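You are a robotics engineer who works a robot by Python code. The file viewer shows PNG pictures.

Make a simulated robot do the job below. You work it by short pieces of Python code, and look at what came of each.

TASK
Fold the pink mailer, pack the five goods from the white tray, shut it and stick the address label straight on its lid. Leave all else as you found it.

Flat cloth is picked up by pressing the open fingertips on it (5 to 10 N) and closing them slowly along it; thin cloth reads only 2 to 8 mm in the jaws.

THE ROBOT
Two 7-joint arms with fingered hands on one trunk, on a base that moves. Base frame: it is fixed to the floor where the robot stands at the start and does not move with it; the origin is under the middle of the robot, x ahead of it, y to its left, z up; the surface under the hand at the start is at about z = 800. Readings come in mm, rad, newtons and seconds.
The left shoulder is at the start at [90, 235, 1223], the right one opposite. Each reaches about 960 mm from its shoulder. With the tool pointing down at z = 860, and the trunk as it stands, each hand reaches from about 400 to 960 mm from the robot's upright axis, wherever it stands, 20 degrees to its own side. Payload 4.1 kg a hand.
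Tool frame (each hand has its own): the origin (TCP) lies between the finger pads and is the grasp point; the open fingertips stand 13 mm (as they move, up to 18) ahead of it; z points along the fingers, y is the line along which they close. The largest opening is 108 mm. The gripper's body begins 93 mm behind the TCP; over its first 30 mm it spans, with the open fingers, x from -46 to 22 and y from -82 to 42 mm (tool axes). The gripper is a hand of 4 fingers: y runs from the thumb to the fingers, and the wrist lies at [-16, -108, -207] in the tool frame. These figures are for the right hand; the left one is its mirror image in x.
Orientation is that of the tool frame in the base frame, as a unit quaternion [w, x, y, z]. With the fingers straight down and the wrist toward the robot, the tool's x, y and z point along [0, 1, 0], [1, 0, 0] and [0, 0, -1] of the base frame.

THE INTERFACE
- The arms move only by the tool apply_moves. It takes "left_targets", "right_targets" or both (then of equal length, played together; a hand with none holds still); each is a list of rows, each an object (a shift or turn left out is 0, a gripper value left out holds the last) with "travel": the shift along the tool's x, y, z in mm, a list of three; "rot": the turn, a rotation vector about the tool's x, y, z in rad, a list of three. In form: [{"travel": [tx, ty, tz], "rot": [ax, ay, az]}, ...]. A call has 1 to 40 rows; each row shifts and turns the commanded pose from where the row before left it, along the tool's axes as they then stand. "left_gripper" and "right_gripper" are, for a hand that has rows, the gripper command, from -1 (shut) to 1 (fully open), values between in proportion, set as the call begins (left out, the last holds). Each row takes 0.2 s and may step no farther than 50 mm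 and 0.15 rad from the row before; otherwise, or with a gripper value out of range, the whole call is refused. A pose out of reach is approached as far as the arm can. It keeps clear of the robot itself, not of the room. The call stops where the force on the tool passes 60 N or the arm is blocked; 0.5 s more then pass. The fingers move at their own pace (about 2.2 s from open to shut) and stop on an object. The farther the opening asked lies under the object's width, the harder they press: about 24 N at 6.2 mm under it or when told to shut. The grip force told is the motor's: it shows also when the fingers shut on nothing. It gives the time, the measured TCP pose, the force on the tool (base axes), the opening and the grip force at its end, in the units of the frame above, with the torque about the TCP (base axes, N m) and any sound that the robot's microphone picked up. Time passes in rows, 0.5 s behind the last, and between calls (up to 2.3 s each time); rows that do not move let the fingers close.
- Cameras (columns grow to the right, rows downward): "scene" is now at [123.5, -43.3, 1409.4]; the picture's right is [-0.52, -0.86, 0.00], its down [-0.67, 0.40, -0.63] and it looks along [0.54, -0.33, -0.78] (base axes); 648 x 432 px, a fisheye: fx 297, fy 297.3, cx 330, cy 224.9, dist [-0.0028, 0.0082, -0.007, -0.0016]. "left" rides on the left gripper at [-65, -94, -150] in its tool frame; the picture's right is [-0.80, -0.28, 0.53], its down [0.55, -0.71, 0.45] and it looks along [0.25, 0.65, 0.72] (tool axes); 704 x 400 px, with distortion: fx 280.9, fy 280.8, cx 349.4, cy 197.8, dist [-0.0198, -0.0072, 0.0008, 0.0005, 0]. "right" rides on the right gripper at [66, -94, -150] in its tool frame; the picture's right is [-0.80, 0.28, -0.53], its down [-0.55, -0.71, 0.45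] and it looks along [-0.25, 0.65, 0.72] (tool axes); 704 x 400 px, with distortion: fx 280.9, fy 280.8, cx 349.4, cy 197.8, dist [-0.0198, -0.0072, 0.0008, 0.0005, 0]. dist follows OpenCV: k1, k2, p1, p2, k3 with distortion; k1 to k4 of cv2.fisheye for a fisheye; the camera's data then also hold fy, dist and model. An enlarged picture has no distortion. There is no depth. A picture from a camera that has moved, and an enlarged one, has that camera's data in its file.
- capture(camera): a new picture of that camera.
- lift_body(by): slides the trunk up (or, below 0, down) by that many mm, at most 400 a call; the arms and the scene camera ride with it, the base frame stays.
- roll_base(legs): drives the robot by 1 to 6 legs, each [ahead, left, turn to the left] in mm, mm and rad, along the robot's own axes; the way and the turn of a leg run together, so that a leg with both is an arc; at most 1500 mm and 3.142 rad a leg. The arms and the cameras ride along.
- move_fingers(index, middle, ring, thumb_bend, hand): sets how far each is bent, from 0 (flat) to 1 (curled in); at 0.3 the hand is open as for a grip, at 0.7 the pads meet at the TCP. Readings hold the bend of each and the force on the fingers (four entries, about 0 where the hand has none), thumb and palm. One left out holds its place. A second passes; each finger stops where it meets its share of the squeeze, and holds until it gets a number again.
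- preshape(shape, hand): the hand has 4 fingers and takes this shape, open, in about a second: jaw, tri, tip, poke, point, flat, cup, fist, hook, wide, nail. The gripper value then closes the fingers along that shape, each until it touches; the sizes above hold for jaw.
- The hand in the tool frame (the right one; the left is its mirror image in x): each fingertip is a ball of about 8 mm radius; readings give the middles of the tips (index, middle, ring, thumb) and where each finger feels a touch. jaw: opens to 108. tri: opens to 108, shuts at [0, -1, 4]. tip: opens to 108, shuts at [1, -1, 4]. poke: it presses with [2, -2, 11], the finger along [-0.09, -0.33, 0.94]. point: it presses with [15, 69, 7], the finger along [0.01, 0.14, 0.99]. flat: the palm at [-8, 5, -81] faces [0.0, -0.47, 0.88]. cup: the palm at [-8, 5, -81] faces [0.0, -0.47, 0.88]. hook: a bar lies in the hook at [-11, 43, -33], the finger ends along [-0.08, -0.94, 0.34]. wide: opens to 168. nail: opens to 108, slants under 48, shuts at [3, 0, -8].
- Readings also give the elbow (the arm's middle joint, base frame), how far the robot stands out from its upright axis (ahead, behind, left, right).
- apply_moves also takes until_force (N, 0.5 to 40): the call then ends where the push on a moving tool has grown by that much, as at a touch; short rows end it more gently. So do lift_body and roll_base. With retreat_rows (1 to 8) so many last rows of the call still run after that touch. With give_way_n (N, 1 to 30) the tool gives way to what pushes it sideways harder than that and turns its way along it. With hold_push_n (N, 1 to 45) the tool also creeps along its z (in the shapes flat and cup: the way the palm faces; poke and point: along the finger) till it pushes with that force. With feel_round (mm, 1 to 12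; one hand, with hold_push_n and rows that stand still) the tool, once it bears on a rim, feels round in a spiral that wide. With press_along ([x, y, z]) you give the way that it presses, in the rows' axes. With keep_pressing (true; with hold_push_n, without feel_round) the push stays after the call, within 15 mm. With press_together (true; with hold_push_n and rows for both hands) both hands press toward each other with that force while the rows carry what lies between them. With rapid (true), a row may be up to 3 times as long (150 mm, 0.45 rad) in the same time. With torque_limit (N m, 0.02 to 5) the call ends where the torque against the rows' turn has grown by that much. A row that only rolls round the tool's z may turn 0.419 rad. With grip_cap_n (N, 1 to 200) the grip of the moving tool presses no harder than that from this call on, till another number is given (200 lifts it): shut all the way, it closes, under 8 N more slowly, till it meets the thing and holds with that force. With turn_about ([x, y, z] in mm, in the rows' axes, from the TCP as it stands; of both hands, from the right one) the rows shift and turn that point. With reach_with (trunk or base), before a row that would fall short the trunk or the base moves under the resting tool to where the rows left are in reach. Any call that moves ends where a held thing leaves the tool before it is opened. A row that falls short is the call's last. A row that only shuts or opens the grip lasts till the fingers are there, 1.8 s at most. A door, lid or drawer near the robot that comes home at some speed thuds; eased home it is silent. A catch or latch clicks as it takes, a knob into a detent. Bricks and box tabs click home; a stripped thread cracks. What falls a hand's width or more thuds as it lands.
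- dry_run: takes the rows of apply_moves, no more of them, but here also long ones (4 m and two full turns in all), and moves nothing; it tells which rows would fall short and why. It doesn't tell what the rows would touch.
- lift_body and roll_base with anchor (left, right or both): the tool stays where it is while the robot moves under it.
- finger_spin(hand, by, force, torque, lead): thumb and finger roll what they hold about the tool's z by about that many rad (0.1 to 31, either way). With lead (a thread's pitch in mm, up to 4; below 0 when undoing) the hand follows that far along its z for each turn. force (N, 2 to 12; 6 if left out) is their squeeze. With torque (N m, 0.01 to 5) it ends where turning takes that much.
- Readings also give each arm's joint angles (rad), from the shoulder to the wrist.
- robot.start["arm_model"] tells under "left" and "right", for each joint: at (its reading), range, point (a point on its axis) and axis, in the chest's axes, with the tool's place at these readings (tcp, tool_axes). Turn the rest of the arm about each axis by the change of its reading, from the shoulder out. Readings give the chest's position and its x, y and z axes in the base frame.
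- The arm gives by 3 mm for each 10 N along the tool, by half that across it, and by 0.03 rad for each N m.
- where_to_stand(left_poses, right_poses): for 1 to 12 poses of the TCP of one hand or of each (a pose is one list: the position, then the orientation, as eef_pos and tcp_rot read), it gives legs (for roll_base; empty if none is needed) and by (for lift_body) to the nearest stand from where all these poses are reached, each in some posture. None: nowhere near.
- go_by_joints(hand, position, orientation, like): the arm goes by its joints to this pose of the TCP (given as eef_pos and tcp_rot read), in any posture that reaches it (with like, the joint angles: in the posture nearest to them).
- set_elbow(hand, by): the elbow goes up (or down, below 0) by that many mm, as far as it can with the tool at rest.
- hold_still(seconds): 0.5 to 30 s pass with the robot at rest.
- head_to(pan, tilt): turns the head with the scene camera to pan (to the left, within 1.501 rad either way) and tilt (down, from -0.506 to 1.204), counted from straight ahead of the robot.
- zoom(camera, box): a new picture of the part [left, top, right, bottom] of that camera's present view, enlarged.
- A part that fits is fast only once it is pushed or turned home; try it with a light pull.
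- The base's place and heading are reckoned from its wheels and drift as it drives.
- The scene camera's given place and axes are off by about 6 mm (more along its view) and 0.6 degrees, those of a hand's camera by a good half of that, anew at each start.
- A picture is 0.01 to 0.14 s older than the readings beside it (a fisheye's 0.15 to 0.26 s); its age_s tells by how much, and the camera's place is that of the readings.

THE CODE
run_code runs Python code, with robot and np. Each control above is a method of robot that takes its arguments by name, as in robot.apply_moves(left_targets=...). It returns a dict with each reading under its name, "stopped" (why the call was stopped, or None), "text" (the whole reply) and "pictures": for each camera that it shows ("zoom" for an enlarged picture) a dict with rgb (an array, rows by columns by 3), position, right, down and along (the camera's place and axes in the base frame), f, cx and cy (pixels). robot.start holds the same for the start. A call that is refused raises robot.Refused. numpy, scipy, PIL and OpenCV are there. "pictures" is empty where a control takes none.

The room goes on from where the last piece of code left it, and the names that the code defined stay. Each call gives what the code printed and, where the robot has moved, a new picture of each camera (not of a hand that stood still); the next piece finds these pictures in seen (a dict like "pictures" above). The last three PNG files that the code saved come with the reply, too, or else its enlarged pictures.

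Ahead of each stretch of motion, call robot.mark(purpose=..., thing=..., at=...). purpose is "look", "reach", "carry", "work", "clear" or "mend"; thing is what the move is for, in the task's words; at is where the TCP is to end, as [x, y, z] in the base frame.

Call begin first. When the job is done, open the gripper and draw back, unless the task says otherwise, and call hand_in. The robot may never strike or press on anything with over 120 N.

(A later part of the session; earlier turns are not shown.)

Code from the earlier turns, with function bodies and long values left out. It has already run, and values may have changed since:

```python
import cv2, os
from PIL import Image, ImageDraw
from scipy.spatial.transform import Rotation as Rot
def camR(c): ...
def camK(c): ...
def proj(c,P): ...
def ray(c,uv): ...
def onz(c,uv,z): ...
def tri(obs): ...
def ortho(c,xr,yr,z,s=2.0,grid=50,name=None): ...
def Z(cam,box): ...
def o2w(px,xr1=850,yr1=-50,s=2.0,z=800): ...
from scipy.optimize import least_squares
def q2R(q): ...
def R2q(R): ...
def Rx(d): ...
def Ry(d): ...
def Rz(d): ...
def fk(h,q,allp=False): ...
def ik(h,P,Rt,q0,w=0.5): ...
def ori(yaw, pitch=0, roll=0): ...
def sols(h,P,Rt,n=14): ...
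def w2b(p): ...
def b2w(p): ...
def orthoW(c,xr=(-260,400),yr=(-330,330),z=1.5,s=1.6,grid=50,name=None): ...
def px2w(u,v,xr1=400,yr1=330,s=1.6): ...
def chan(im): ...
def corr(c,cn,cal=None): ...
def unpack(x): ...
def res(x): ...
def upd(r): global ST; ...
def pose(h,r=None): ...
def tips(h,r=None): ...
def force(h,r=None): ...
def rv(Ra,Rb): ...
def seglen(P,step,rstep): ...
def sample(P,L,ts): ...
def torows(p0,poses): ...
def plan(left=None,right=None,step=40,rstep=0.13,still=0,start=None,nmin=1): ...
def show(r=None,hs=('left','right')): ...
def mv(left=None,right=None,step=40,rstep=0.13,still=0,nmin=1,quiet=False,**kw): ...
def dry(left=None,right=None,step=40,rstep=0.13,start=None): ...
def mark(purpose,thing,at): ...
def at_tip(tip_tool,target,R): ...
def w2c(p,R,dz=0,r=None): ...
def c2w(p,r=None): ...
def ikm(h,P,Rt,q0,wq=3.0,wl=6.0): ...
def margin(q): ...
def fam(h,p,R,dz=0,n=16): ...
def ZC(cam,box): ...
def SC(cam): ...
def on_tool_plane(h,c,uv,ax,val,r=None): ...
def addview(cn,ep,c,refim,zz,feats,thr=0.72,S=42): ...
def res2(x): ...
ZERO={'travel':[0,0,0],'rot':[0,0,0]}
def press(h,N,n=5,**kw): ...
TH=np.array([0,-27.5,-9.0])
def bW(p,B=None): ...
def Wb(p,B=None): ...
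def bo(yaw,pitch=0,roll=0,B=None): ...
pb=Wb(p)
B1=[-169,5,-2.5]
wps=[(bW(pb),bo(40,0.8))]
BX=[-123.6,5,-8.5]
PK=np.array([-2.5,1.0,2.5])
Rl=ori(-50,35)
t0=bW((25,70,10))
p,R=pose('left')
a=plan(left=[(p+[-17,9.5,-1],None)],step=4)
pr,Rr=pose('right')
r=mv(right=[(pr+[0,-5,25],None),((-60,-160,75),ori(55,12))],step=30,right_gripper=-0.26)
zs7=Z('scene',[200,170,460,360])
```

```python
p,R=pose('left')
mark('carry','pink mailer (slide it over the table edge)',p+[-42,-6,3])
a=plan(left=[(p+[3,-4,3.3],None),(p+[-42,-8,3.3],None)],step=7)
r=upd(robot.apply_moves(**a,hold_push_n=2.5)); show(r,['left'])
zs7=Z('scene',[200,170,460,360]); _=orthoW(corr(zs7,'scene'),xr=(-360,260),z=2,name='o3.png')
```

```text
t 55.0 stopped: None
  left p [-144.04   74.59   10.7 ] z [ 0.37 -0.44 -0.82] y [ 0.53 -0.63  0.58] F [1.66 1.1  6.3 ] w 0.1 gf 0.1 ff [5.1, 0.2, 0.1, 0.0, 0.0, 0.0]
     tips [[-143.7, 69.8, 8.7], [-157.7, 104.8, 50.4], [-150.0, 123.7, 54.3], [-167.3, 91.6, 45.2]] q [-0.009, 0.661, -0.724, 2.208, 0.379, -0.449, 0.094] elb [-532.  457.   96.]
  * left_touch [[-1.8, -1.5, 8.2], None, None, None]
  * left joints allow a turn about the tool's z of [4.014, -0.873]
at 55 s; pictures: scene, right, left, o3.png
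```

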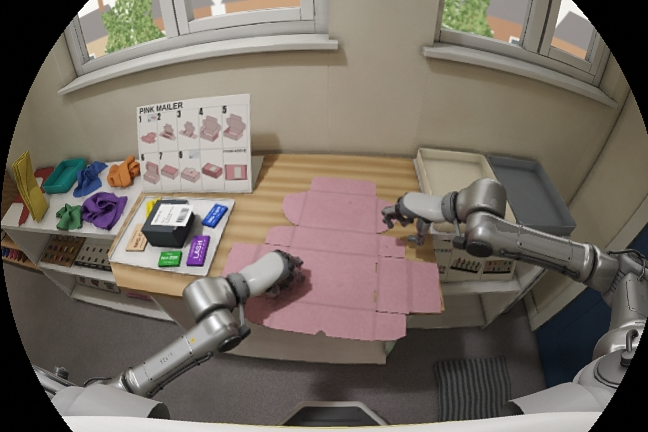

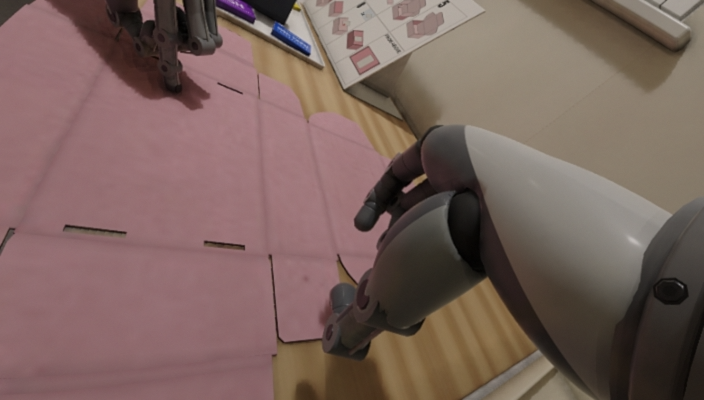

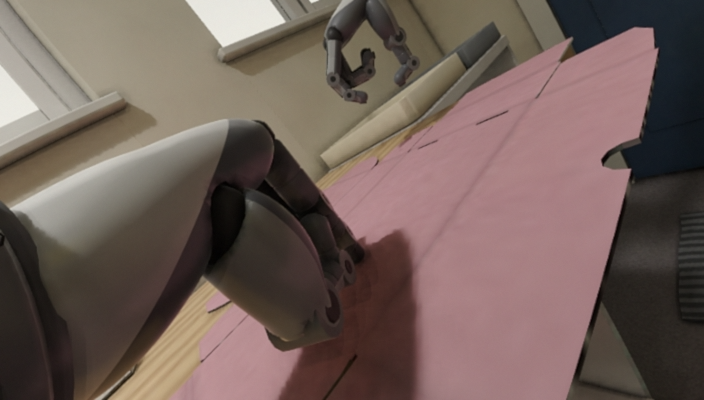

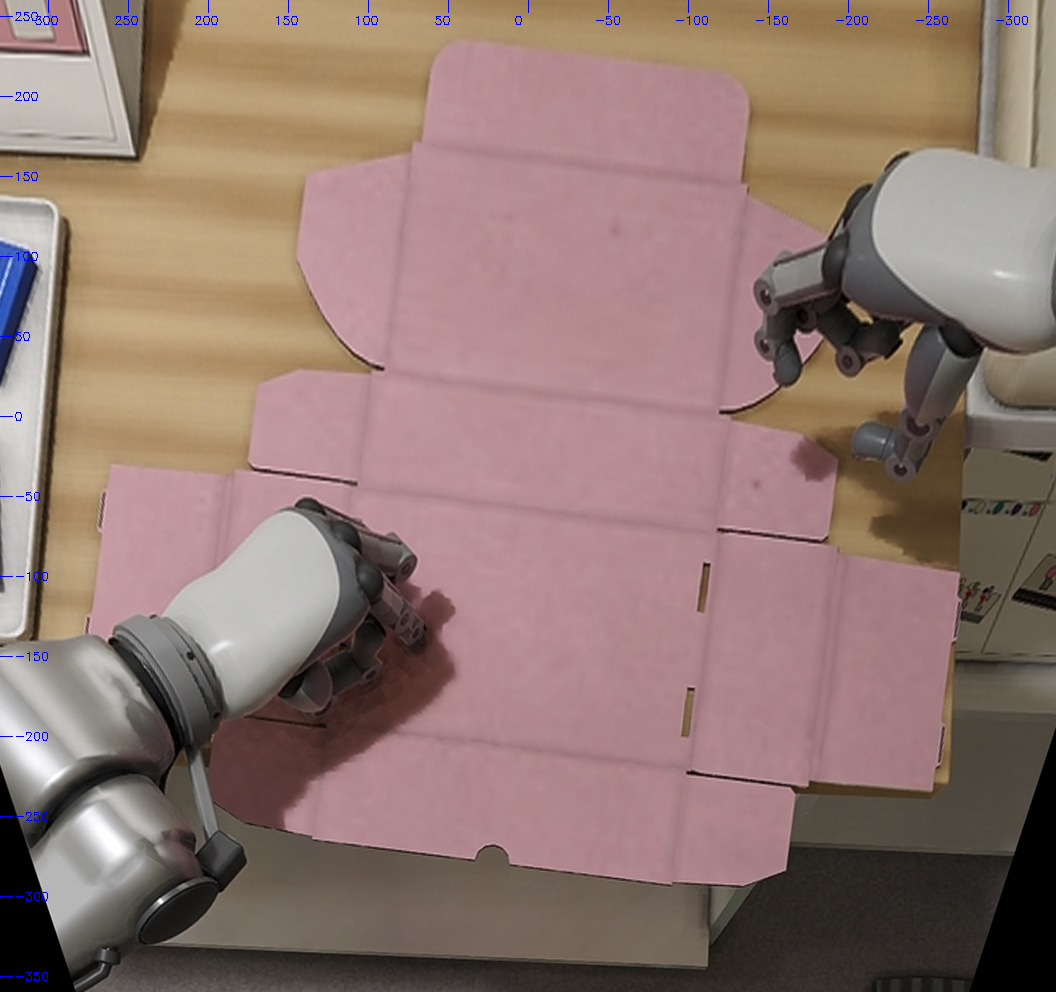

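```python
BX=[-132.4,3.5,-7.2]
HW,HD,WH=115.,74.5,73.
def Tm(R=np.eye(3),t=(0,0,0)):
    M=np.eye(4); M[:3,:3]=R; M[:3,3]=t; return M
def hinge(p,ax,deg):
    ax=np.array(ax,float); R=Rot.from_rotvec(ax*np.radians(deg)).as_matrix(); p=np.array([p[0],p[1],1.0]); return Tm(R,p-R@p)
ANG=dict(F=0,B=0,lid=0,tuck=0,fL=0,fR=0,eFL=0,eFR=0,eBL=0,eBR=0,oL=0,oR=0,sL=0,sR=0,iL=0,iR=0)
def panels(A=None,B=None,tilt=0):
    a=dict(ANG); a.update(A or {}); B=B or BX
    M0=Tm(Rz(B[2]),(B[0],B[1],0))@hinge((-47,0),(0,-1,0),tilt); out={}
    def put(n,M,pts): 
        P=np.array([[x,y,1.0,1] for x,y in pts]); out[n]=(P@M.T)[:,:3]
    put('base',M0,[(-HD,-HW),(HD,-HW),(HD,HW),(-HD,HW)])
    MF=M0@hinge((-HD,0),(0,1,0),a['F']); put('F',MF,[(-HD,-112),(-147,-112),(-147,-11),(-137,0),(-147,11),(-147,112),(-HD,112)])
    MB=M0@hinge((HD,0),(0,-1,0),a['B']); put('B',MB,[(HD,-112),(148,-112),(148,112),(HD,112)])
    ML=MB@hinge((148,0),(0,-1,0),a['lid']); put('lid',ML,[(148,-104),(291.5,-104),(291.5,104),(148,104)])
    MT=ML@hinge((291.5,0),(0,-1,0),a['tuck']); put('tuck',MT,[(291.5,-100),(342,-100),(358,-84),(358,84),(342,100),(291.5,100)])
    for s,n in ((1,'L'),(-1,'R')):
        put('f'+n,ML@hinge((0,104*s),(s,0,0),a['f'+n]),[(150,104*s),(158,125*s),(180,148*s),(212,168*s),(265,168*s),(286,104*s)])
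        put('eF'+n,MF@hinge((0,112*s),(s,0,0),a['eF'+n]),[(-76.5,112*s),(-76.5,178*s),(-80,182*s),(-130,182*s),(-142,158*s),(-145,112*s)])
        put('eB'+n,MB@hinge((0,112*s),(s,0,0),a['eB'+n]),[(76.5,112*s),(76.5,178*s),(80,182*s),(130,182*s),(142,158*s),(145,112*s)])
        MO=M0@hinge((0,HW*s),(s,0,0),a['o'+n]); put('o'+n,MO,[(-75,HW*s),(-75,188.5*s),(75,188.5*s),(75,HW*s)])
        MS=MO@hinge((0,188.5*s),(s,0,0),a['s'+n]); MI=MS@hinge((0,195.5*s),(s,0,0),a['i'+n])
        put('i'+n,MI,[(-71.5,195.5*s),(-69,266*s),(69,266*s),(71.5,195.5*s)])
        for k in (1,-1): put('slot%s%d'%(n,k),M0,[(24*k,107*s),(54*k,107*s),(54*k,111.5*s),(24*k,111.5*s)])
    return out
def overlay(c,name,A=None,B=None,tilt=0,only=None,up=1.5,pts=None,gamma=0.8):
    im=cv2.resize((255*(c['rgb']/255.)**gamma).astype(np.uint8),None,fx=up,fy=up,interpolation=cv2.INTER_CUBIC)
    for n,P in panels(A,B,tilt).items():
        if only and not any(n.startswith(o) for o in only): continue
        Q=np.vstack([np.linspace(P[i],P[(i+1)%len(P)],6) for i in range(len(P))])
        ok=((w2b(Q)-c['position'])@np.array(c['along']))>20
        if not ok.all(): continue
        uv=(proj(c,w2b(Q))+0.5)*up-0.5
        cv2.polylines(im,[np.round(uv*8).astype(np.int32)],False,(0,255,0),1,cv2.LINE_AA,3)
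    for p in (pts if pts is not None else []):
        u=(proj(c,w2b(p))[0]+0.5)*up-0.5; cv2.circle(im,(int(u[0]),int(u[1])),3,(255,255,0),-1)
    Image.fromarray(im).save(name)
Rl=bo(-100,20); tl=at_tip(PK,bW((0,30,35)),Rl)
mark('reach','base of the pink mailer (hold it down)',tl)
p,R=pose('left')
r=mv(left=[(p+[0,0,18],None),(tl,Rl)],step=30)
r=upd(robot.roll_base(legs=[[-130,0,0]],anchor='left')); show()
print(r['robot x, y, heading'])
zs7=ZC('scene',[210,150,450,330]); overlay(zs7,'a.png')
```

```text
t 57.8 stopped: None
  left p [-127.09   33.99   35.6 ] z [-0.11 -0.33 -0.94] y [-0.27 -0.9   0.35] F [ 0.29  0.08 -0.4 ] w 0.1 gf 0.1 ff [0.1, 0.0, 0.1, 0.0, 0.0, 0.0]
     tips [[-130.3, 34.0, 32.9], [-112.1, 51.0, 82.1], [-92.3, 53.5, 88.2], [-128.0, 53.3, 76.2]] q [1.005, 0.881, -1.264, 1.88, 2.117, -0.742, -1.145] elb [-245.  461.  308.]
  * left joints allow a turn about the tool's z of [2.793, -0.349]
t 61.0 stopped: None
  left p [-128.96   32.51   32.8 ] z [-0.11 -0.33 -0.94] y [-0.27 -0.9   0.34] F [-0.49  0.27 -1.  ] w 0.1 gf 0.0 ff [0.2, 0.0, 0.0, 0.1, 0.1, 0.0]
     tips [[-132.2, 32.6, 30.1], [-113.9, 49.4, 79.3], [-94.2, 51.9, 85.4], [-129.9, 51.7, 73.5]] q [1.072, 0.648, -1.124, 1.297, 2.236, -1.077, -1.381] elb [-332.  379.  298.]
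  right p [-189.32 -160.4    74.6 ] z [ 0.12  0.17 -0.98] y [0.56 0.8  0.21] F [ 0.71  0.41 -0.2 ] w 40.2 gf 0.0 ff [0.1, 0.0, 0.1, 0.0, 0.1, 0.1]
     tips [[-175.9, -138.7, 88.2], [-189.2, -178.2, 123.8], [-179.2, -192.3, 131.7], [-205.6, -185.5, 77.7]] q [0.649, 1.114, -1.005, 2.182, 0.876, -0.644, 0.307] elb [-488. -551.  288.]
[-256.4, -212.2, -0.278]
at 61 s; pictures: scene, right, left, a.png
```

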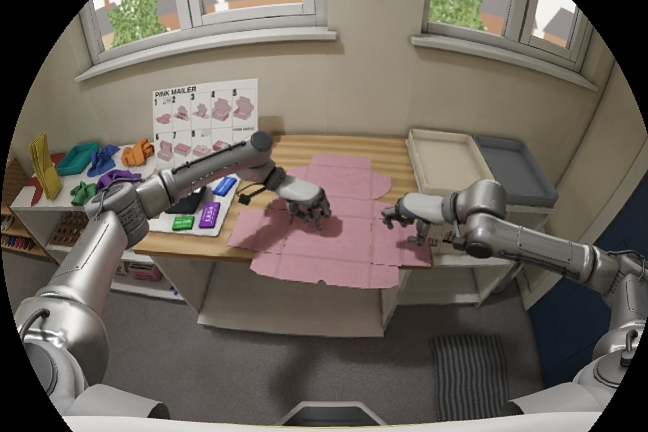

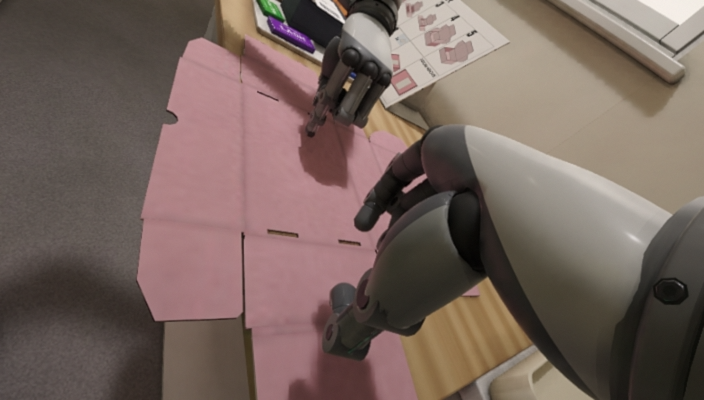

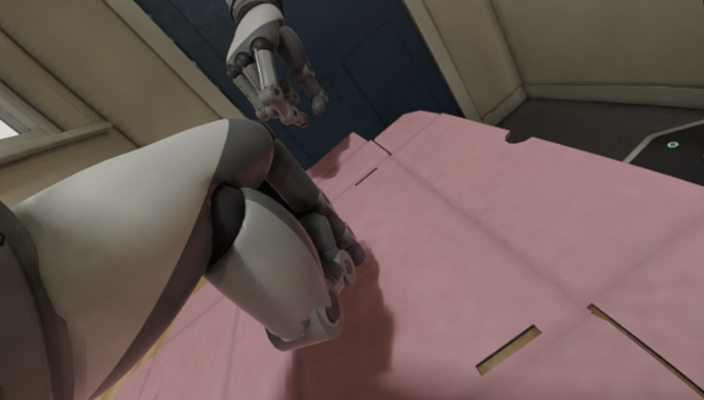

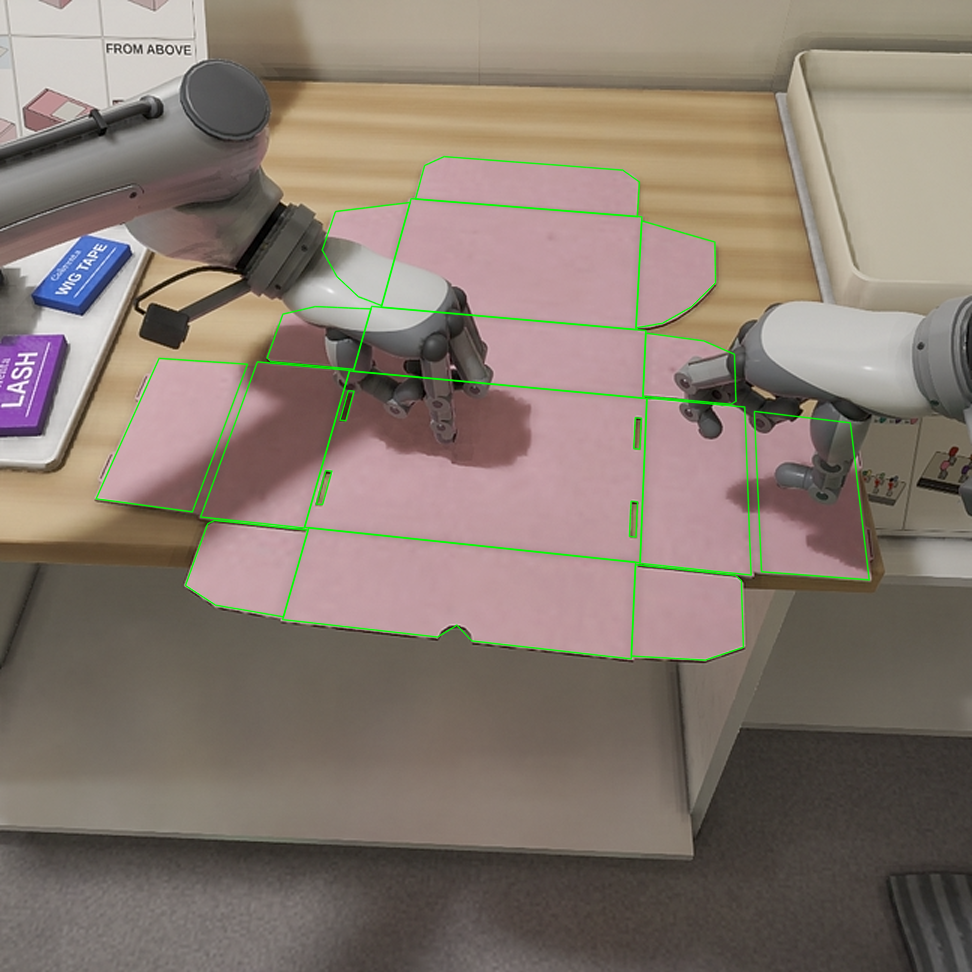

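```python
Rl=bo(-100,20); Rr=bo(10,35)
mark('reach','front wall of the pink mailer',at_tip(TH,bW((-132,-32,-14)),Rr))
L=[(at_tip(PK,bW((-5,25,16)),Rl),Rl)]
Rw=[(at_tip(TH,bW((-150,-70,45)),bo(25,28)),bo(25,28)),(at_tip(TH,bW((-172,-40,12)),Rr),Rr),(at_tip(TH,bW((-168,-38,-13)),Rr),Rr)]
_=dry(left=L,right=Rw)
r=mv(left=L,right=Rw,step=25)
r=mv(left=[(at_tip(PK,bW((-5,25,0)),Rl),Rl)],step=2.5,until_force=10)
zt=ZC('right',[130,100,480,400]); overlay(zt,'a.png',pts=[tips('right')[3],tips('right')[0]])
```

```text
9 rows: every row is in reach
left fingertips at the last pose, as now bent (base frame): [[346.0, -352.0, 817.0], [369.0, -341.0, 866.0], [387.0, -345.0, 872.0], [354.0, -335.0, 860.0]]
right fingertips at the last pose, as now bent (base frame): [[217.0, -356.0, 819.0], [165.0, -355.0, 836.0], [153.0, -370.0, 841.0], [170.0, -347.0, 787.0]]
t 63.5 stopped: None
  left p [-130.78   30.53   19.5 ] z [-0.11 -0.33 -0.94] y [-0.28 -0.9   0.35] F [ 0.04  0.22 -0.7 ] w 0.1 gf 0.0 ff [0.1, 0.1, 0.1, 0.1, 0.1, 0.0]
     tips [[-134.0, 30.6, 16.8], [-115.7, 47.5, 66.0], [-96.0, 49.9, 72.1], [-131.7, 49.9, 60.1]] q [1.052, 0.627, -1.124, 1.274, 2.222, -1.075, -1.398] elb [-336.  374.  289.]
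  right p [-276.89  -12.09   -4.2 ] z [ 0.57  0.03 -0.82] y [0.82 0.04 0.57] F [ 0.52  1.09 -0.6 ] w 40.2 gf 0.1 ff [0.0, 0.0, 0.0, 0.0, 0.0, 0.0]
     tips [[-258.9, -9.8, 18.2], [-308.9, -24.1, 35.4], [-316.6, -40.7, 40.4], [-305.5, -14.6, -13.0]] q [-0.04, 0.215, -1.002, 1.911, -1.038, -1.054, 1.215] elb [-681. -298.   35.]
  * left joints allow a turn about the tool's z of [1.92, -0.698]
  * right joints allow a turn about the tool's z of [0.698, -3.665]
t 65.4 stopped: stopped in row 7 (left hand): the force on the tool changed by as much as was asked; the commanded pose now lies on the row's line, as far along as the tool got
  left p [-131.92   30.52   12.7 ] z [-0.1  -0.33 -0.94] y [-0.28 -0.9   0.34] F [-0.51  1.41  3.2 ] w 0.1 gf 0.1 ff [3.5, 0.0, 0.1, 0.1, 0.1, 0.0]
     tips [[-133.9, 28.6, 10.2], [-117.1, 47.5, 59.3], [-97.5, 50.0, 65.5], [-133.1, 49.8, 53.3]] q [1.042, 0.616, -1.115, 1.262, 2.21, -1.077, -1.41] elb [-335.  374.  282.]
  * left_touch [[-4.8, 3.1, 10.9], None, None, None]
  * left joints allow a turn about the tool's z of [1.92, -0.698]
  * stopped in row 7 (left hand) the force on the tool changed by as much as was asked; the commanded pose now lies on the row's line, as far along as the tool got
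at 65 s; pictures: scene, right, left, a.png
```

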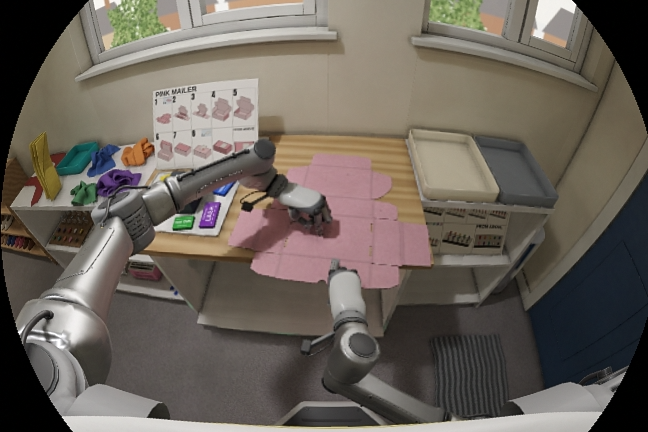

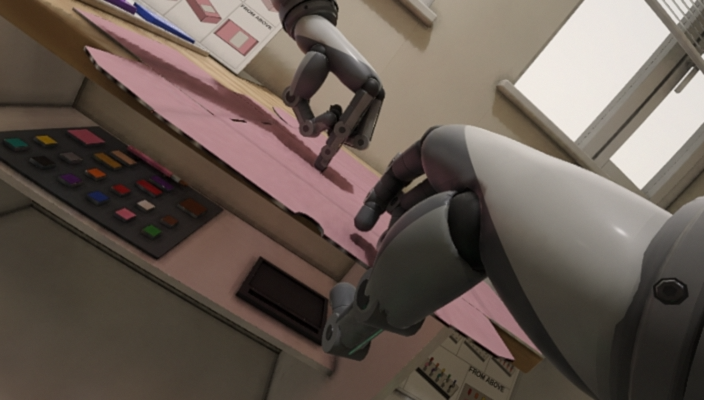

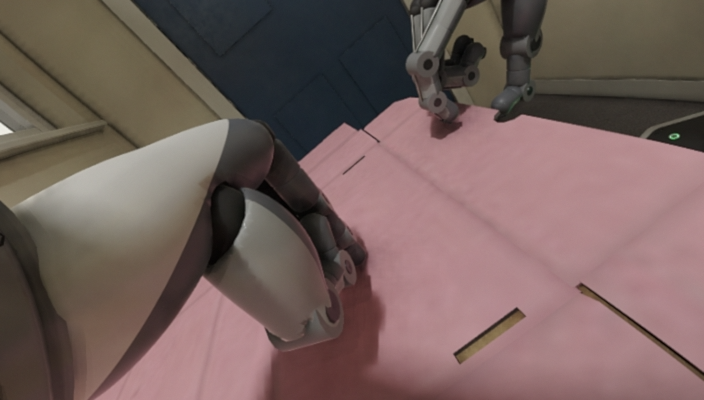

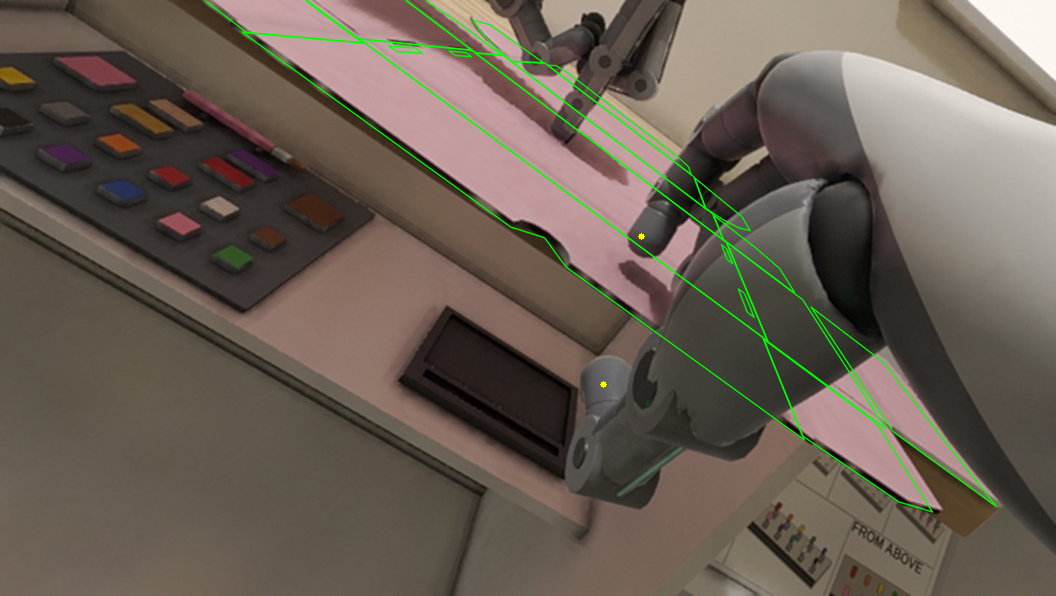

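```python
def rel(h,d,**kw):
    p,R=pose(h); return mv(**{h:[(p+np.array(d,float),None)]},**kw)
rel('left',(0,0,-4),step=2)
def frontpt(th,r=56,y=-36,off=9.5):
    t=np.radians(th); return bW((-HD-r*np.cos(t)-off*np.sin(t),y,1+r*np.sin(t)-off*np.cos(t)))
wps=[(at_tip(TH,bW((-135,-36,-12)),bo(10,35)),bo(10,35))]
for th in range(5,61,5):
    R_=bo(10,35-th/12); wps.append((at_tip(TH,frontpt(th),R_),R_))
mark('work','front wall of the pink mailer (fold it up)',wps[-1][0])
r=mv(right=wps,step=8,still=4)
print(r['left_mean force'],r['right_mean force'],tips('left')[0])
zs7=ZC('scene',[240,180,410,310]); overlay(zs7,'a.png',A=dict(F=60))
```

```text
t 66.0 stopped: None
  left p [-131.94   30.2    12.5 ] z [-0.1  -0.33 -0.94] y [-0.28 -0.9   0.35] F [-2.09  2.94 10.8 ] w 0.1 gf 0.0 ff [11.3, 0.0, 0.1, 0.0, 0.1, 0.0]
     tips [[-133.9, 28.3, 10.0], [-117.3, 47.3, 59.1], [-97.7, 49.8, 65.4], [-133.2, 49.6, 53.1]] q [1.04, 0.613, -1.114, 1.255, 2.208, -1.079, -1.415] elb [-338.  374.  277.]
  * left_touch [[-5.4, 4.2, 12.3], None, None, None]
  * left joints allow a turn about the tool's z of [1.92, -0.698]
t 69.3 stopped: None
  right p [-218.46  -16.35   48.7 ] z [ 0.5   0.03 -0.87] y [0.87 0.04 0.5 ] F [-3.42 -2.23 -4.5 ] w 40.2 gf 0.1 ff [0.1, 0.1, 0.0, 0.0, 5.1, 0.1]
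     tips [[-198.5, -13.9, 69.5], [-246.8, -28.4, 91.0], [-253.9, -45.0, 96.7], [-246.9, -18.6, 42.3]] q [0.206, 0.234, -0.983, 2.009, -0.698, -1.286, 1.061] elb [-583. -304.   44.]
  * left_mean force [1.79, 1.53, 11.65]
  * left_touch [[-5.3, 5.3, 10.6], None, None, None]
  * right_mean force [-3.45, -1.26, -4.79]
  * right_touch [None, None, None, [-2.0, -20.7, -10.3]]
  * right joints allow a turn about the tool's z of [0.698, -5.411]
[1.79, 1.53, 11.65] [-3.45, -1.26, -4.79] [-132.96   27.59   10.48]
at 69 s; pictures: scene, right, a.png
```

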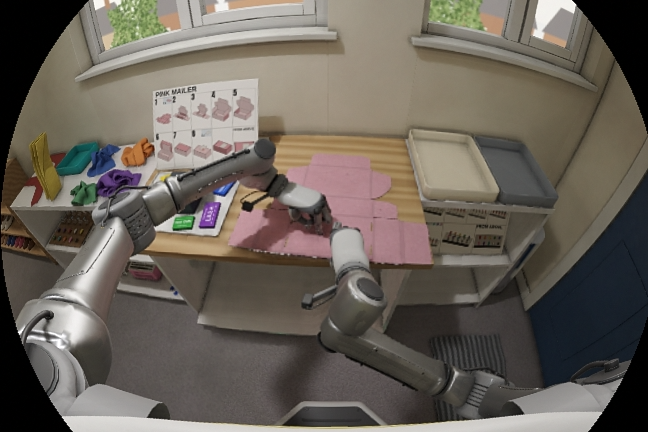

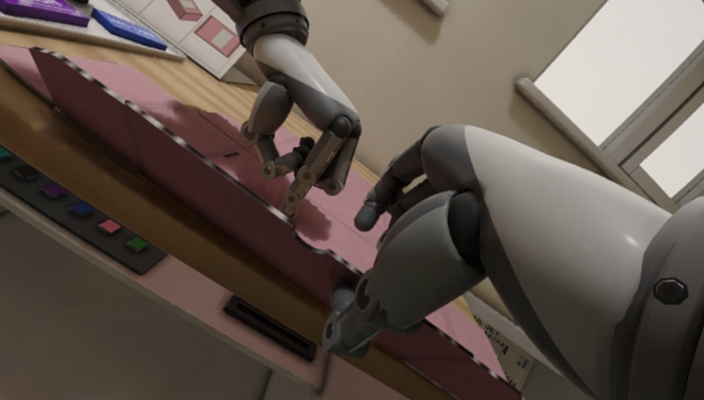

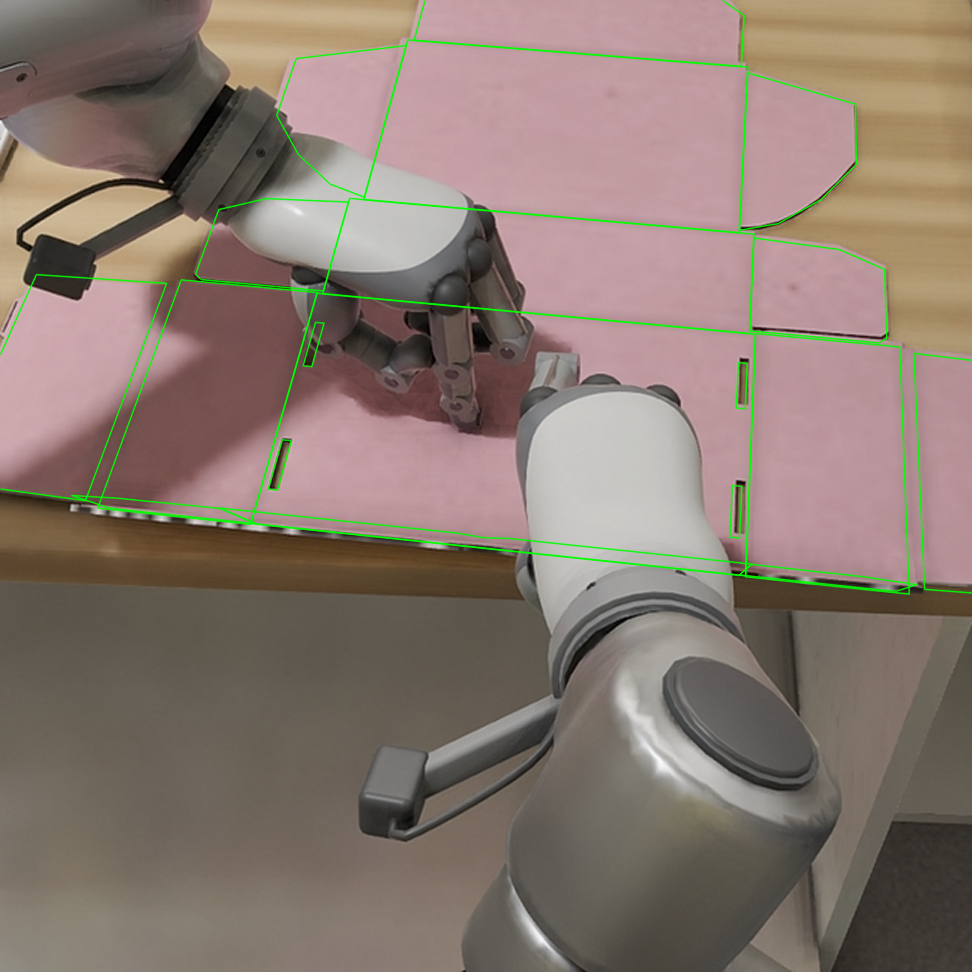

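```python
rel('left',(0,0,-5),step=2.5)
wps=[]
for th in range(66,124,6):
    R_=bo(10,30-(th-60)/6); wps.append((at_tip(TH,frontpt(th,r=57,y=-36-(th-60)/5),R_),R_))
mark('work','front wall of the pink mailer (fold it past upright)',wps[-1][0])
r=mv(right=wps,step=7,still=3)
print(r['left_mean force'],r['right_mean force'],tips('left')[0])
zs7=ZC('scene',[240,180,410,310]); overlay(zs7,'a.png',A=dict(F=116),only=['F','eF','base','o'])
```

```text
t 70.2 stopped: None
  left p [-129.57   30.67   11.  ] z [-0.1  -0.34 -0.94] y [-0.28 -0.89  0.35] F [ 2.08  3.61 19.5 ] w 0.1 gf 0.0 ff [19.3, 0.0, 0.0, 0.0, 0.0, 0.1]
     tips [[-132.8, 28.7, 8.5], [-115.0, 48.1, 57.5], [-95.4, 50.6, 63.7], [-130.9, 50.3, 51.5]] q [1.037, 0.611, -1.107, 1.248, 2.208, -1.082, -1.421] elb [-337.  370.  280.]
  * left_touch [[-4.7, 6.2, 10.5], None, None, None]
  * right_touch [None, None, None, [-1.6, -21.7, -8.1]]
  * left joints allow a turn about the tool's z of [1.92, -0.698]
t 73.3 stopped: None
  right p [-162.83  -36.91   59.7 ] z [ 0.34  0.01 -0.94] y [0.94 0.05 0.34] F [-2.38  1.4   1.  ] w 39.0 gf 0.0 ff [0.1, 0.0, 0.0, 0.0, 2.7, 0.0]
     tips [[-139.7, -34.1, 76.7], [-183.6, -48.1, 106.4], [-189.6, -64.6, 113.6], [-191.3, -39.2, 58.9]] q [0.354, 0.218, -0.833, 1.972, -0.377, -1.403, 0.913] elb [-524. -292.   66.]
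  * left_mean force [4.09, 1.1, 18.59]
  * left_touch [[-4.8, 9.2, 13.2], None, None, None]
  * right_mean force [-2.33, 2.0, 0.71]
  * right_touch [None, None, None, [-6.2, -22.1, 0.3]]
  * right joints allow a turn about the tool's z of [0.698, -5.76]
[4.09, 1.1, 18.59] [-2.33, 2.0, 0.71] [-133.72   23.05    9.94]
at 73 s; pictures: scene, right, a.png
```

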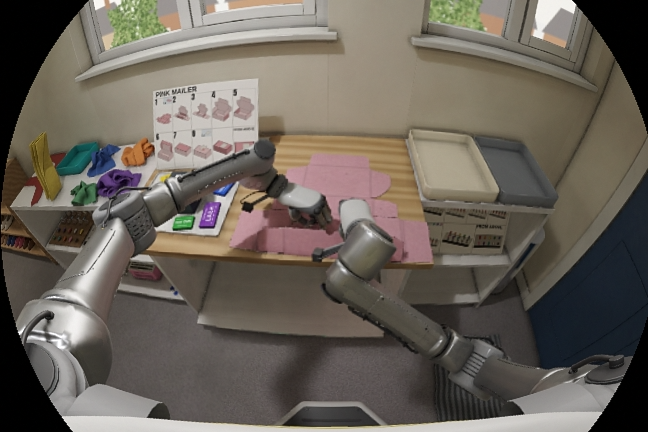

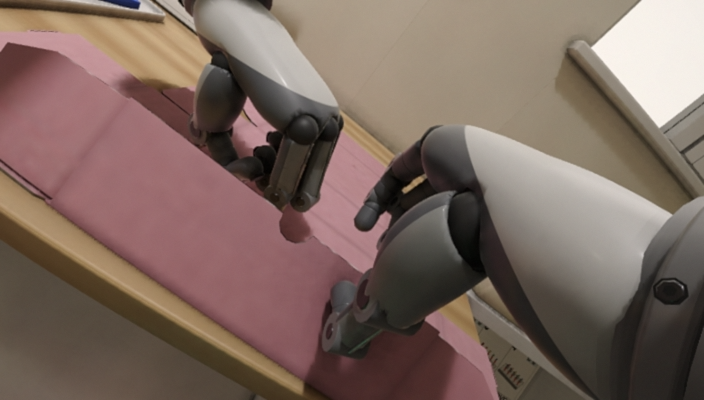

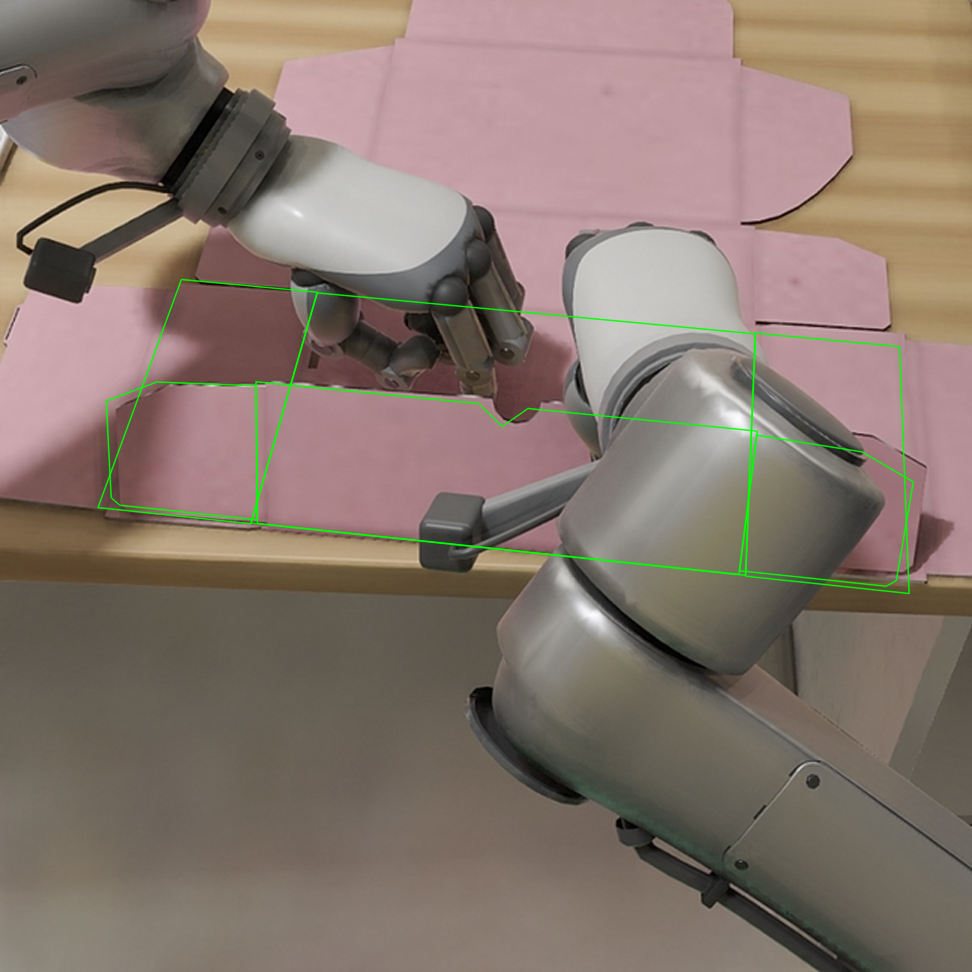

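```python
wps=[]
for th in (105,90,72):
    R_=bo(10,20); wps.append((at_tip(TH,frontpt(th,r=57,y=-48),R_),R_))
mark('clear','front wall of the pink mailer',wps[-1][0])
r=mv(right=wps,step=12,still=3)
zs7=ZC('scene',[240,180,410,310]); zr7=ZC('right',[0,0,500,400])
Image.fromarray(zs7['rgb']).save('a.png'); Image.fromarray(zr7['rgb']).save('b.png')
```

```text
t 75.9 stopped: None
  right p [-209.03  -31.44   48.8 ] z [ 0.34  0.02 -0.94] y [0.94 0.05 0.34] F [-0.07  1.33  0.  ] w 40.6 gf 0.1 ff [0.0, 0.0, 0.0, 0.1, 0.4, 0.0]
     tips [[-185.8, -28.8, 65.8], [-229.7, -42.9, 95.5], [-235.7, -59.5, 102.5], [-238.0, -33.7, 47.5]] q [0.267, 0.216, -0.902, 2.051, -0.464, -1.436, 0.934] elb [-559. -295.   53.]
  * left_mean force [1.88, -3.8, 18.81]
  * left_touch [[-5.3, 5.5, 10.7], None, None, None]
  * right_mean force [-0.34, -0.19, -0.15]
  * right_touch [None, None, None, [-2.0, -20.0, -10.7]]
  * right joints allow a turn about the tool's z of [0.698, -5.934]
at 76 s; pictures: scene, right, a.png, b.png
```

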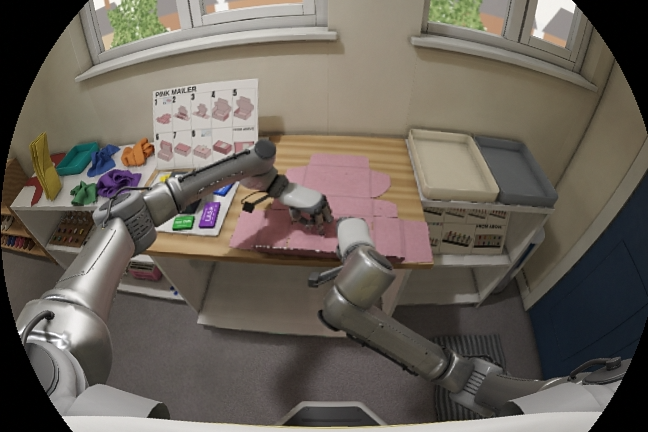

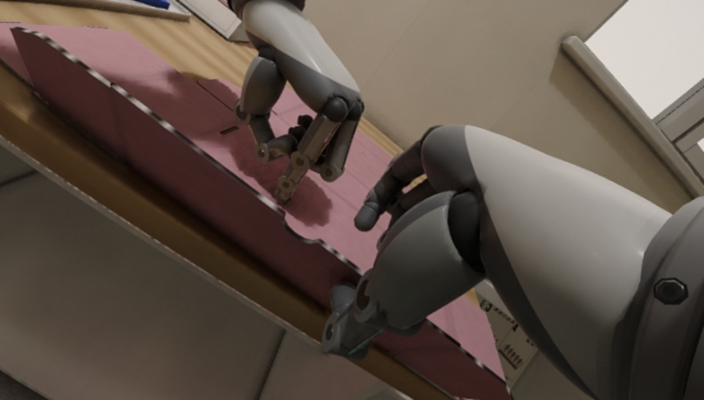

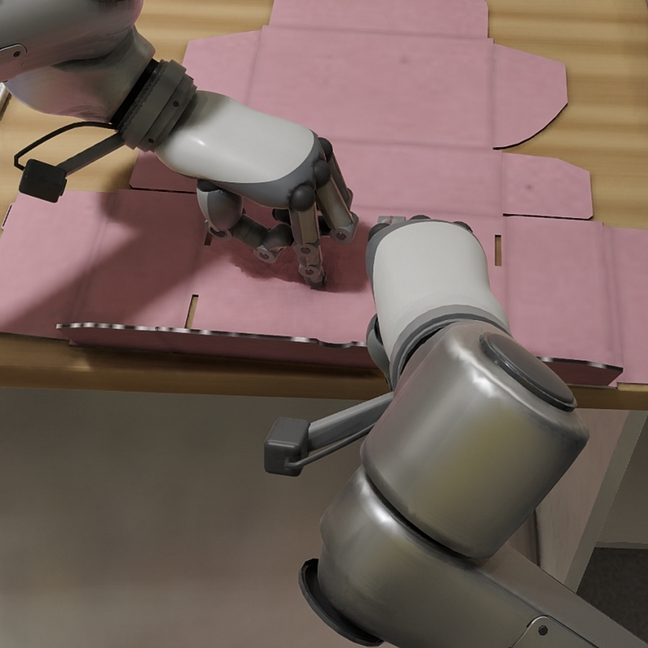

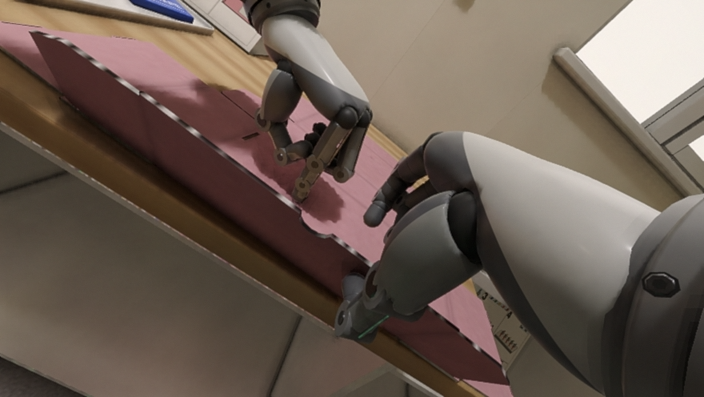

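```python
def fitB(c,pairs,B0=None):
    B0=B0 or BX
    f=lambda x: np.concatenate([bW(pb,list(x))[:2]-b2w(onz(c,uv,800+pb[2])[0])[:2] for pb,uv in pairs])
    s=least_squares(f,B0); print('box',s.x,'res',np.abs(s.fun).max().round(1)); return [float(v) for v in s.x]
BX=fitB(zs7,[((-39,109.3,2),(192,312)),((39,-109.3,2),(498,250)),((291.5,104,2),(261,31)),((291.5,-104,2),(493,44)),((130,-182,2),(590,173))])
Rl=bo(-100,20)
mark('reach','base of the pink mailer (hold it down)',at_tip(PK,bW((32,30,7)),Rl))
p,R=pose('left')
r=mv(left=[(p+[0,0,8],None),(at_tip(PK,bW((32,30,15)),Rl),Rl),(at_tip(PK,bW((32,30,6.5)),Rl),Rl)],step=10)
wps=[]
for th in (85,100,112,124,136,148):
    R_=bo(10,20-(th-72)/8); wps.append((at_tip(TH,frontpt(th,r=55,y=-48,off=10.5),R_),R_))
mark('work','front wall of the pink mailer (over-fold it)',wps[-1][0])
r=mv(right=wps,step=9,still=4)
zs7=ZC('scene',[240,180,410,310]); overlay(zs7,'a.png',A=dict(F=146),only=['F','eF','base','o'])
```

```text
box [-135.19   -1.48   -5.07] res 3.9
t 77.4 stopped: None
  left p [-100.73   28.75   12.4 ] z [-0.1  -0.32 -0.94] y [-0.25 -0.91  0.34] F [-9.19  2.67 28.8 ] w 0.1 gf 0.0 ff [28.5, 0.0, 0.0, 0.0, 0.0, 0.0]
     tips [[-102.7, 34.3, 8.8], [-86.2, 45.7, 59.1], [-66.6, 48.6, 65.2], [-100.6, 48.9, 52.2]] q [1.07, 0.531, -1.072, 1.068, 2.194, -1.157, -1.449] elb [-328.  340.  280.]
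  * left_touch [[-5.8, -1.1, 10.0], None, None, None]
  * right_touch [None, None, None, [-2.5, -20.1, -9.7]]
  * left joints allow a turn about the tool's z of [0.524, -0.873]
t 80.5 stopped: None
  right p [-144.23  -43.02   39.7 ] z [ 0.17  0.01 -0.98] y [0.98 0.08 0.18] F [-10.    -1.41   6.5 ] w 41.2 gf 0.0 ff [0.0, 0.0, 0.1, 0.0, 11.0, 0.0]
     tips [[-118.6, -39.5, 52.4], [-156.3, -54.4, 89.3], [-160.5, -71.0, 97.4], [-174.4, -46.9, 42.8]] q [0.428, 0.222, -0.756, 1.899, -0.143, -1.461, 0.84] elb [-496. -293.   75.]
  * left_mean force [1.59, 8.52, 26.64]
  * left_touch [[-4.8, 4.3, 10.8], None, None, None]
  * right_mean force [-8.04, 1.34, 6.44]
  * right_touch [None, None, None, [-6.9, -25.4, -0.9]]
  * right joints allow a turn about the tool's z of [0.873, -4.538]
at 80 s; pictures: scene, right, left, a.png
```

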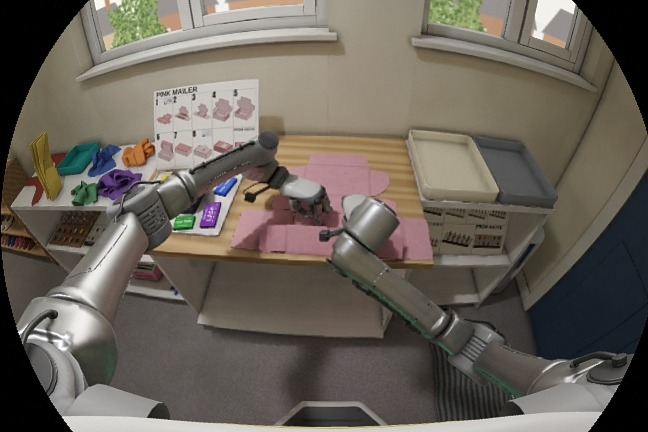

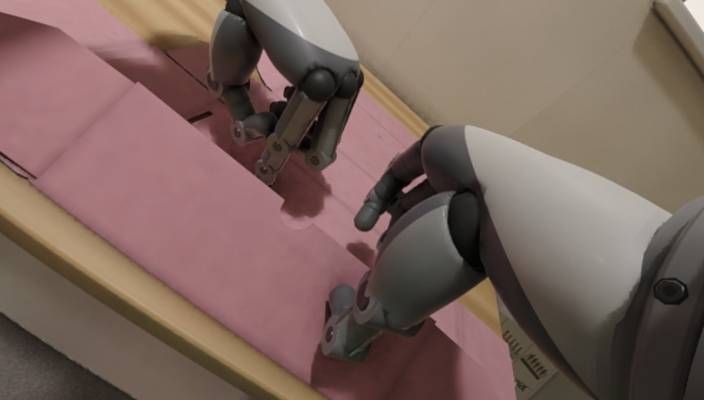

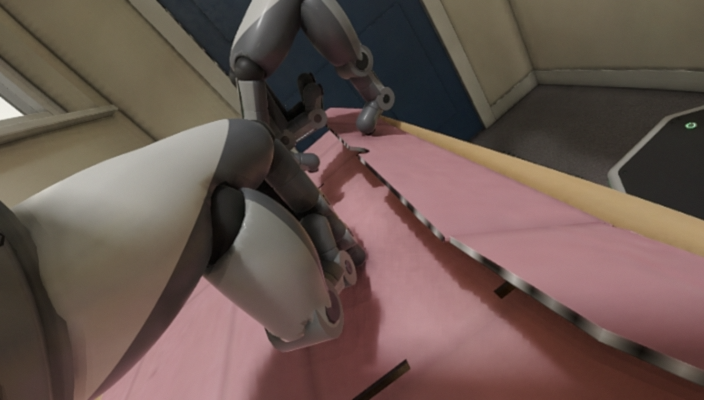

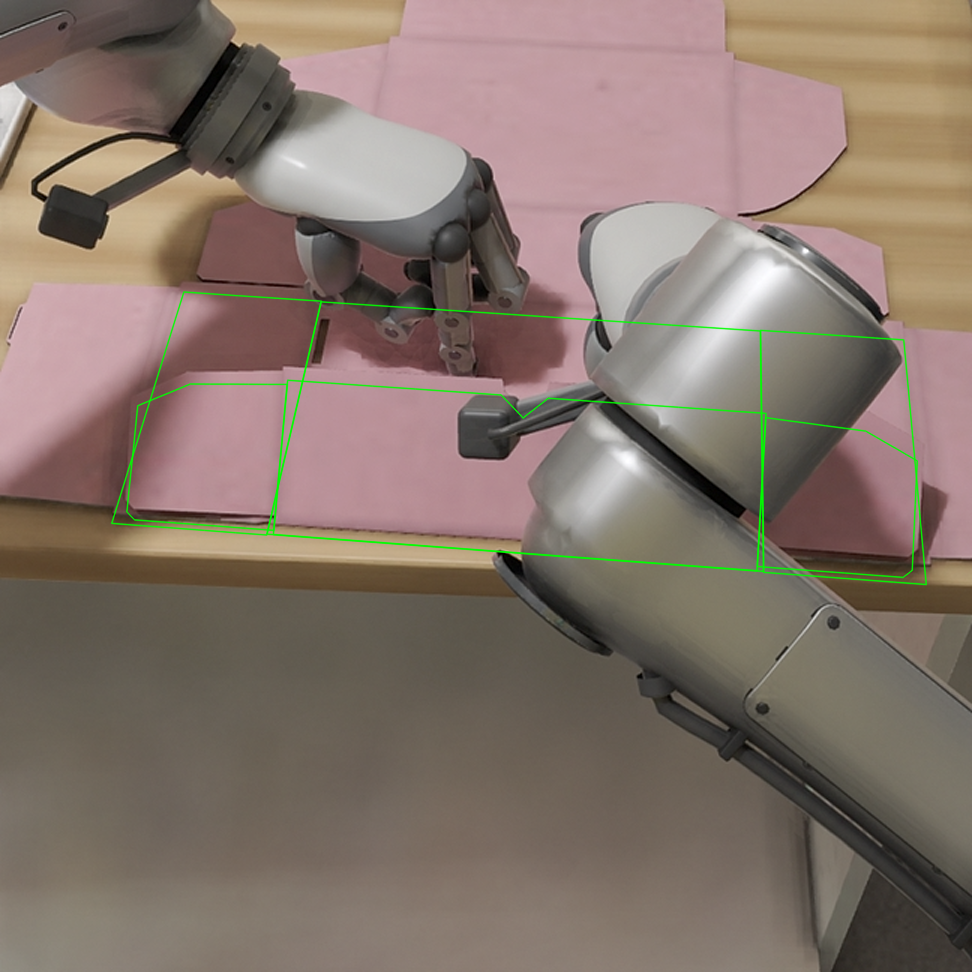

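```python
zs8=ZC('scene',[240,180,410,310]); zl8=ZC('left',[330,100,704,400]); zr8=ZC('right',[0,0,500,400])
wps=[]
for th in (135,115,95,75):
    R_=bo(10,12); wps.append((at_tip(TH,frontpt(th,r=57,y=-48,off=10.5),R_),R_))
mark('clear','front wall of the pink mailer',wps[-1][0])
p,R=pose('left')
r=mv(right=wps,left=[(p+[0,0,1],None)],step=14,still=3)
zs7=ZC('scene',[240,180,410,310]); zl7=ZC('left',[330,0,704,400])
Image.fromarray(zs8['rgb']).save('c.png'); Image.fromarray(zs7['rgb']).save('a.png'); Image.fromarray(zl7['rgb']).save('b.png')
```

```text
t 83.0 stopped: None
  left p [-98.15  32.82  13.5 ] z [-0.09 -0.32 -0.94] y [-0.25 -0.91  0.34] F [-1.52 10.38 26.3 ] w 0.1 gf 0.0 ff [25.4, 0.1, 0.0, 0.0, 0.0, 0.0]
     tips [[-100.0, 31.2, 11.4], [-83.7, 49.8, 60.2], [-64.1, 52.7, 66.4], [-98.8, 51.1, 54.3]] q [1.07, 0.534, -1.07, 1.065, 2.192, -1.161, -1.454] elb [-325.  341.  282.]
  right p [-207.53  -39.95   45.2 ] z [ 0.21  0.02 -0.98] y [0.97 0.08 0.21] F [-0.48 -0.14 -0.9 ] w 39.0 gf 0.0 ff [0.0, 0.0, 0.0, 0.0, 0.1, 0.0]
     tips [[-182.4, -36.3, 58.9], [-221.4, -51.7, 94.2], [-225.8, -68.4, 102.2], [-235.9, -43.5, 47.7]] q [0.312, 0.229, -0.84, 2.072, -0.265, -1.52, 0.857] elb [-538. -296.   55.]
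  * left_mean force [0.79, 10.16, 25.6]
  * left_touch [[-5.5, 5.5, 11.0], None, None, None]
  * right_mean force [-0.28, 0.21, 0.0]
  * left joints allow a turn about the tool's z of [0.524, -0.873]
  * right joints allow a turn about the tool's z of [0.698, -5.76]
at 83 s; pictures: scene, right, c.png, a.png, b.png
```

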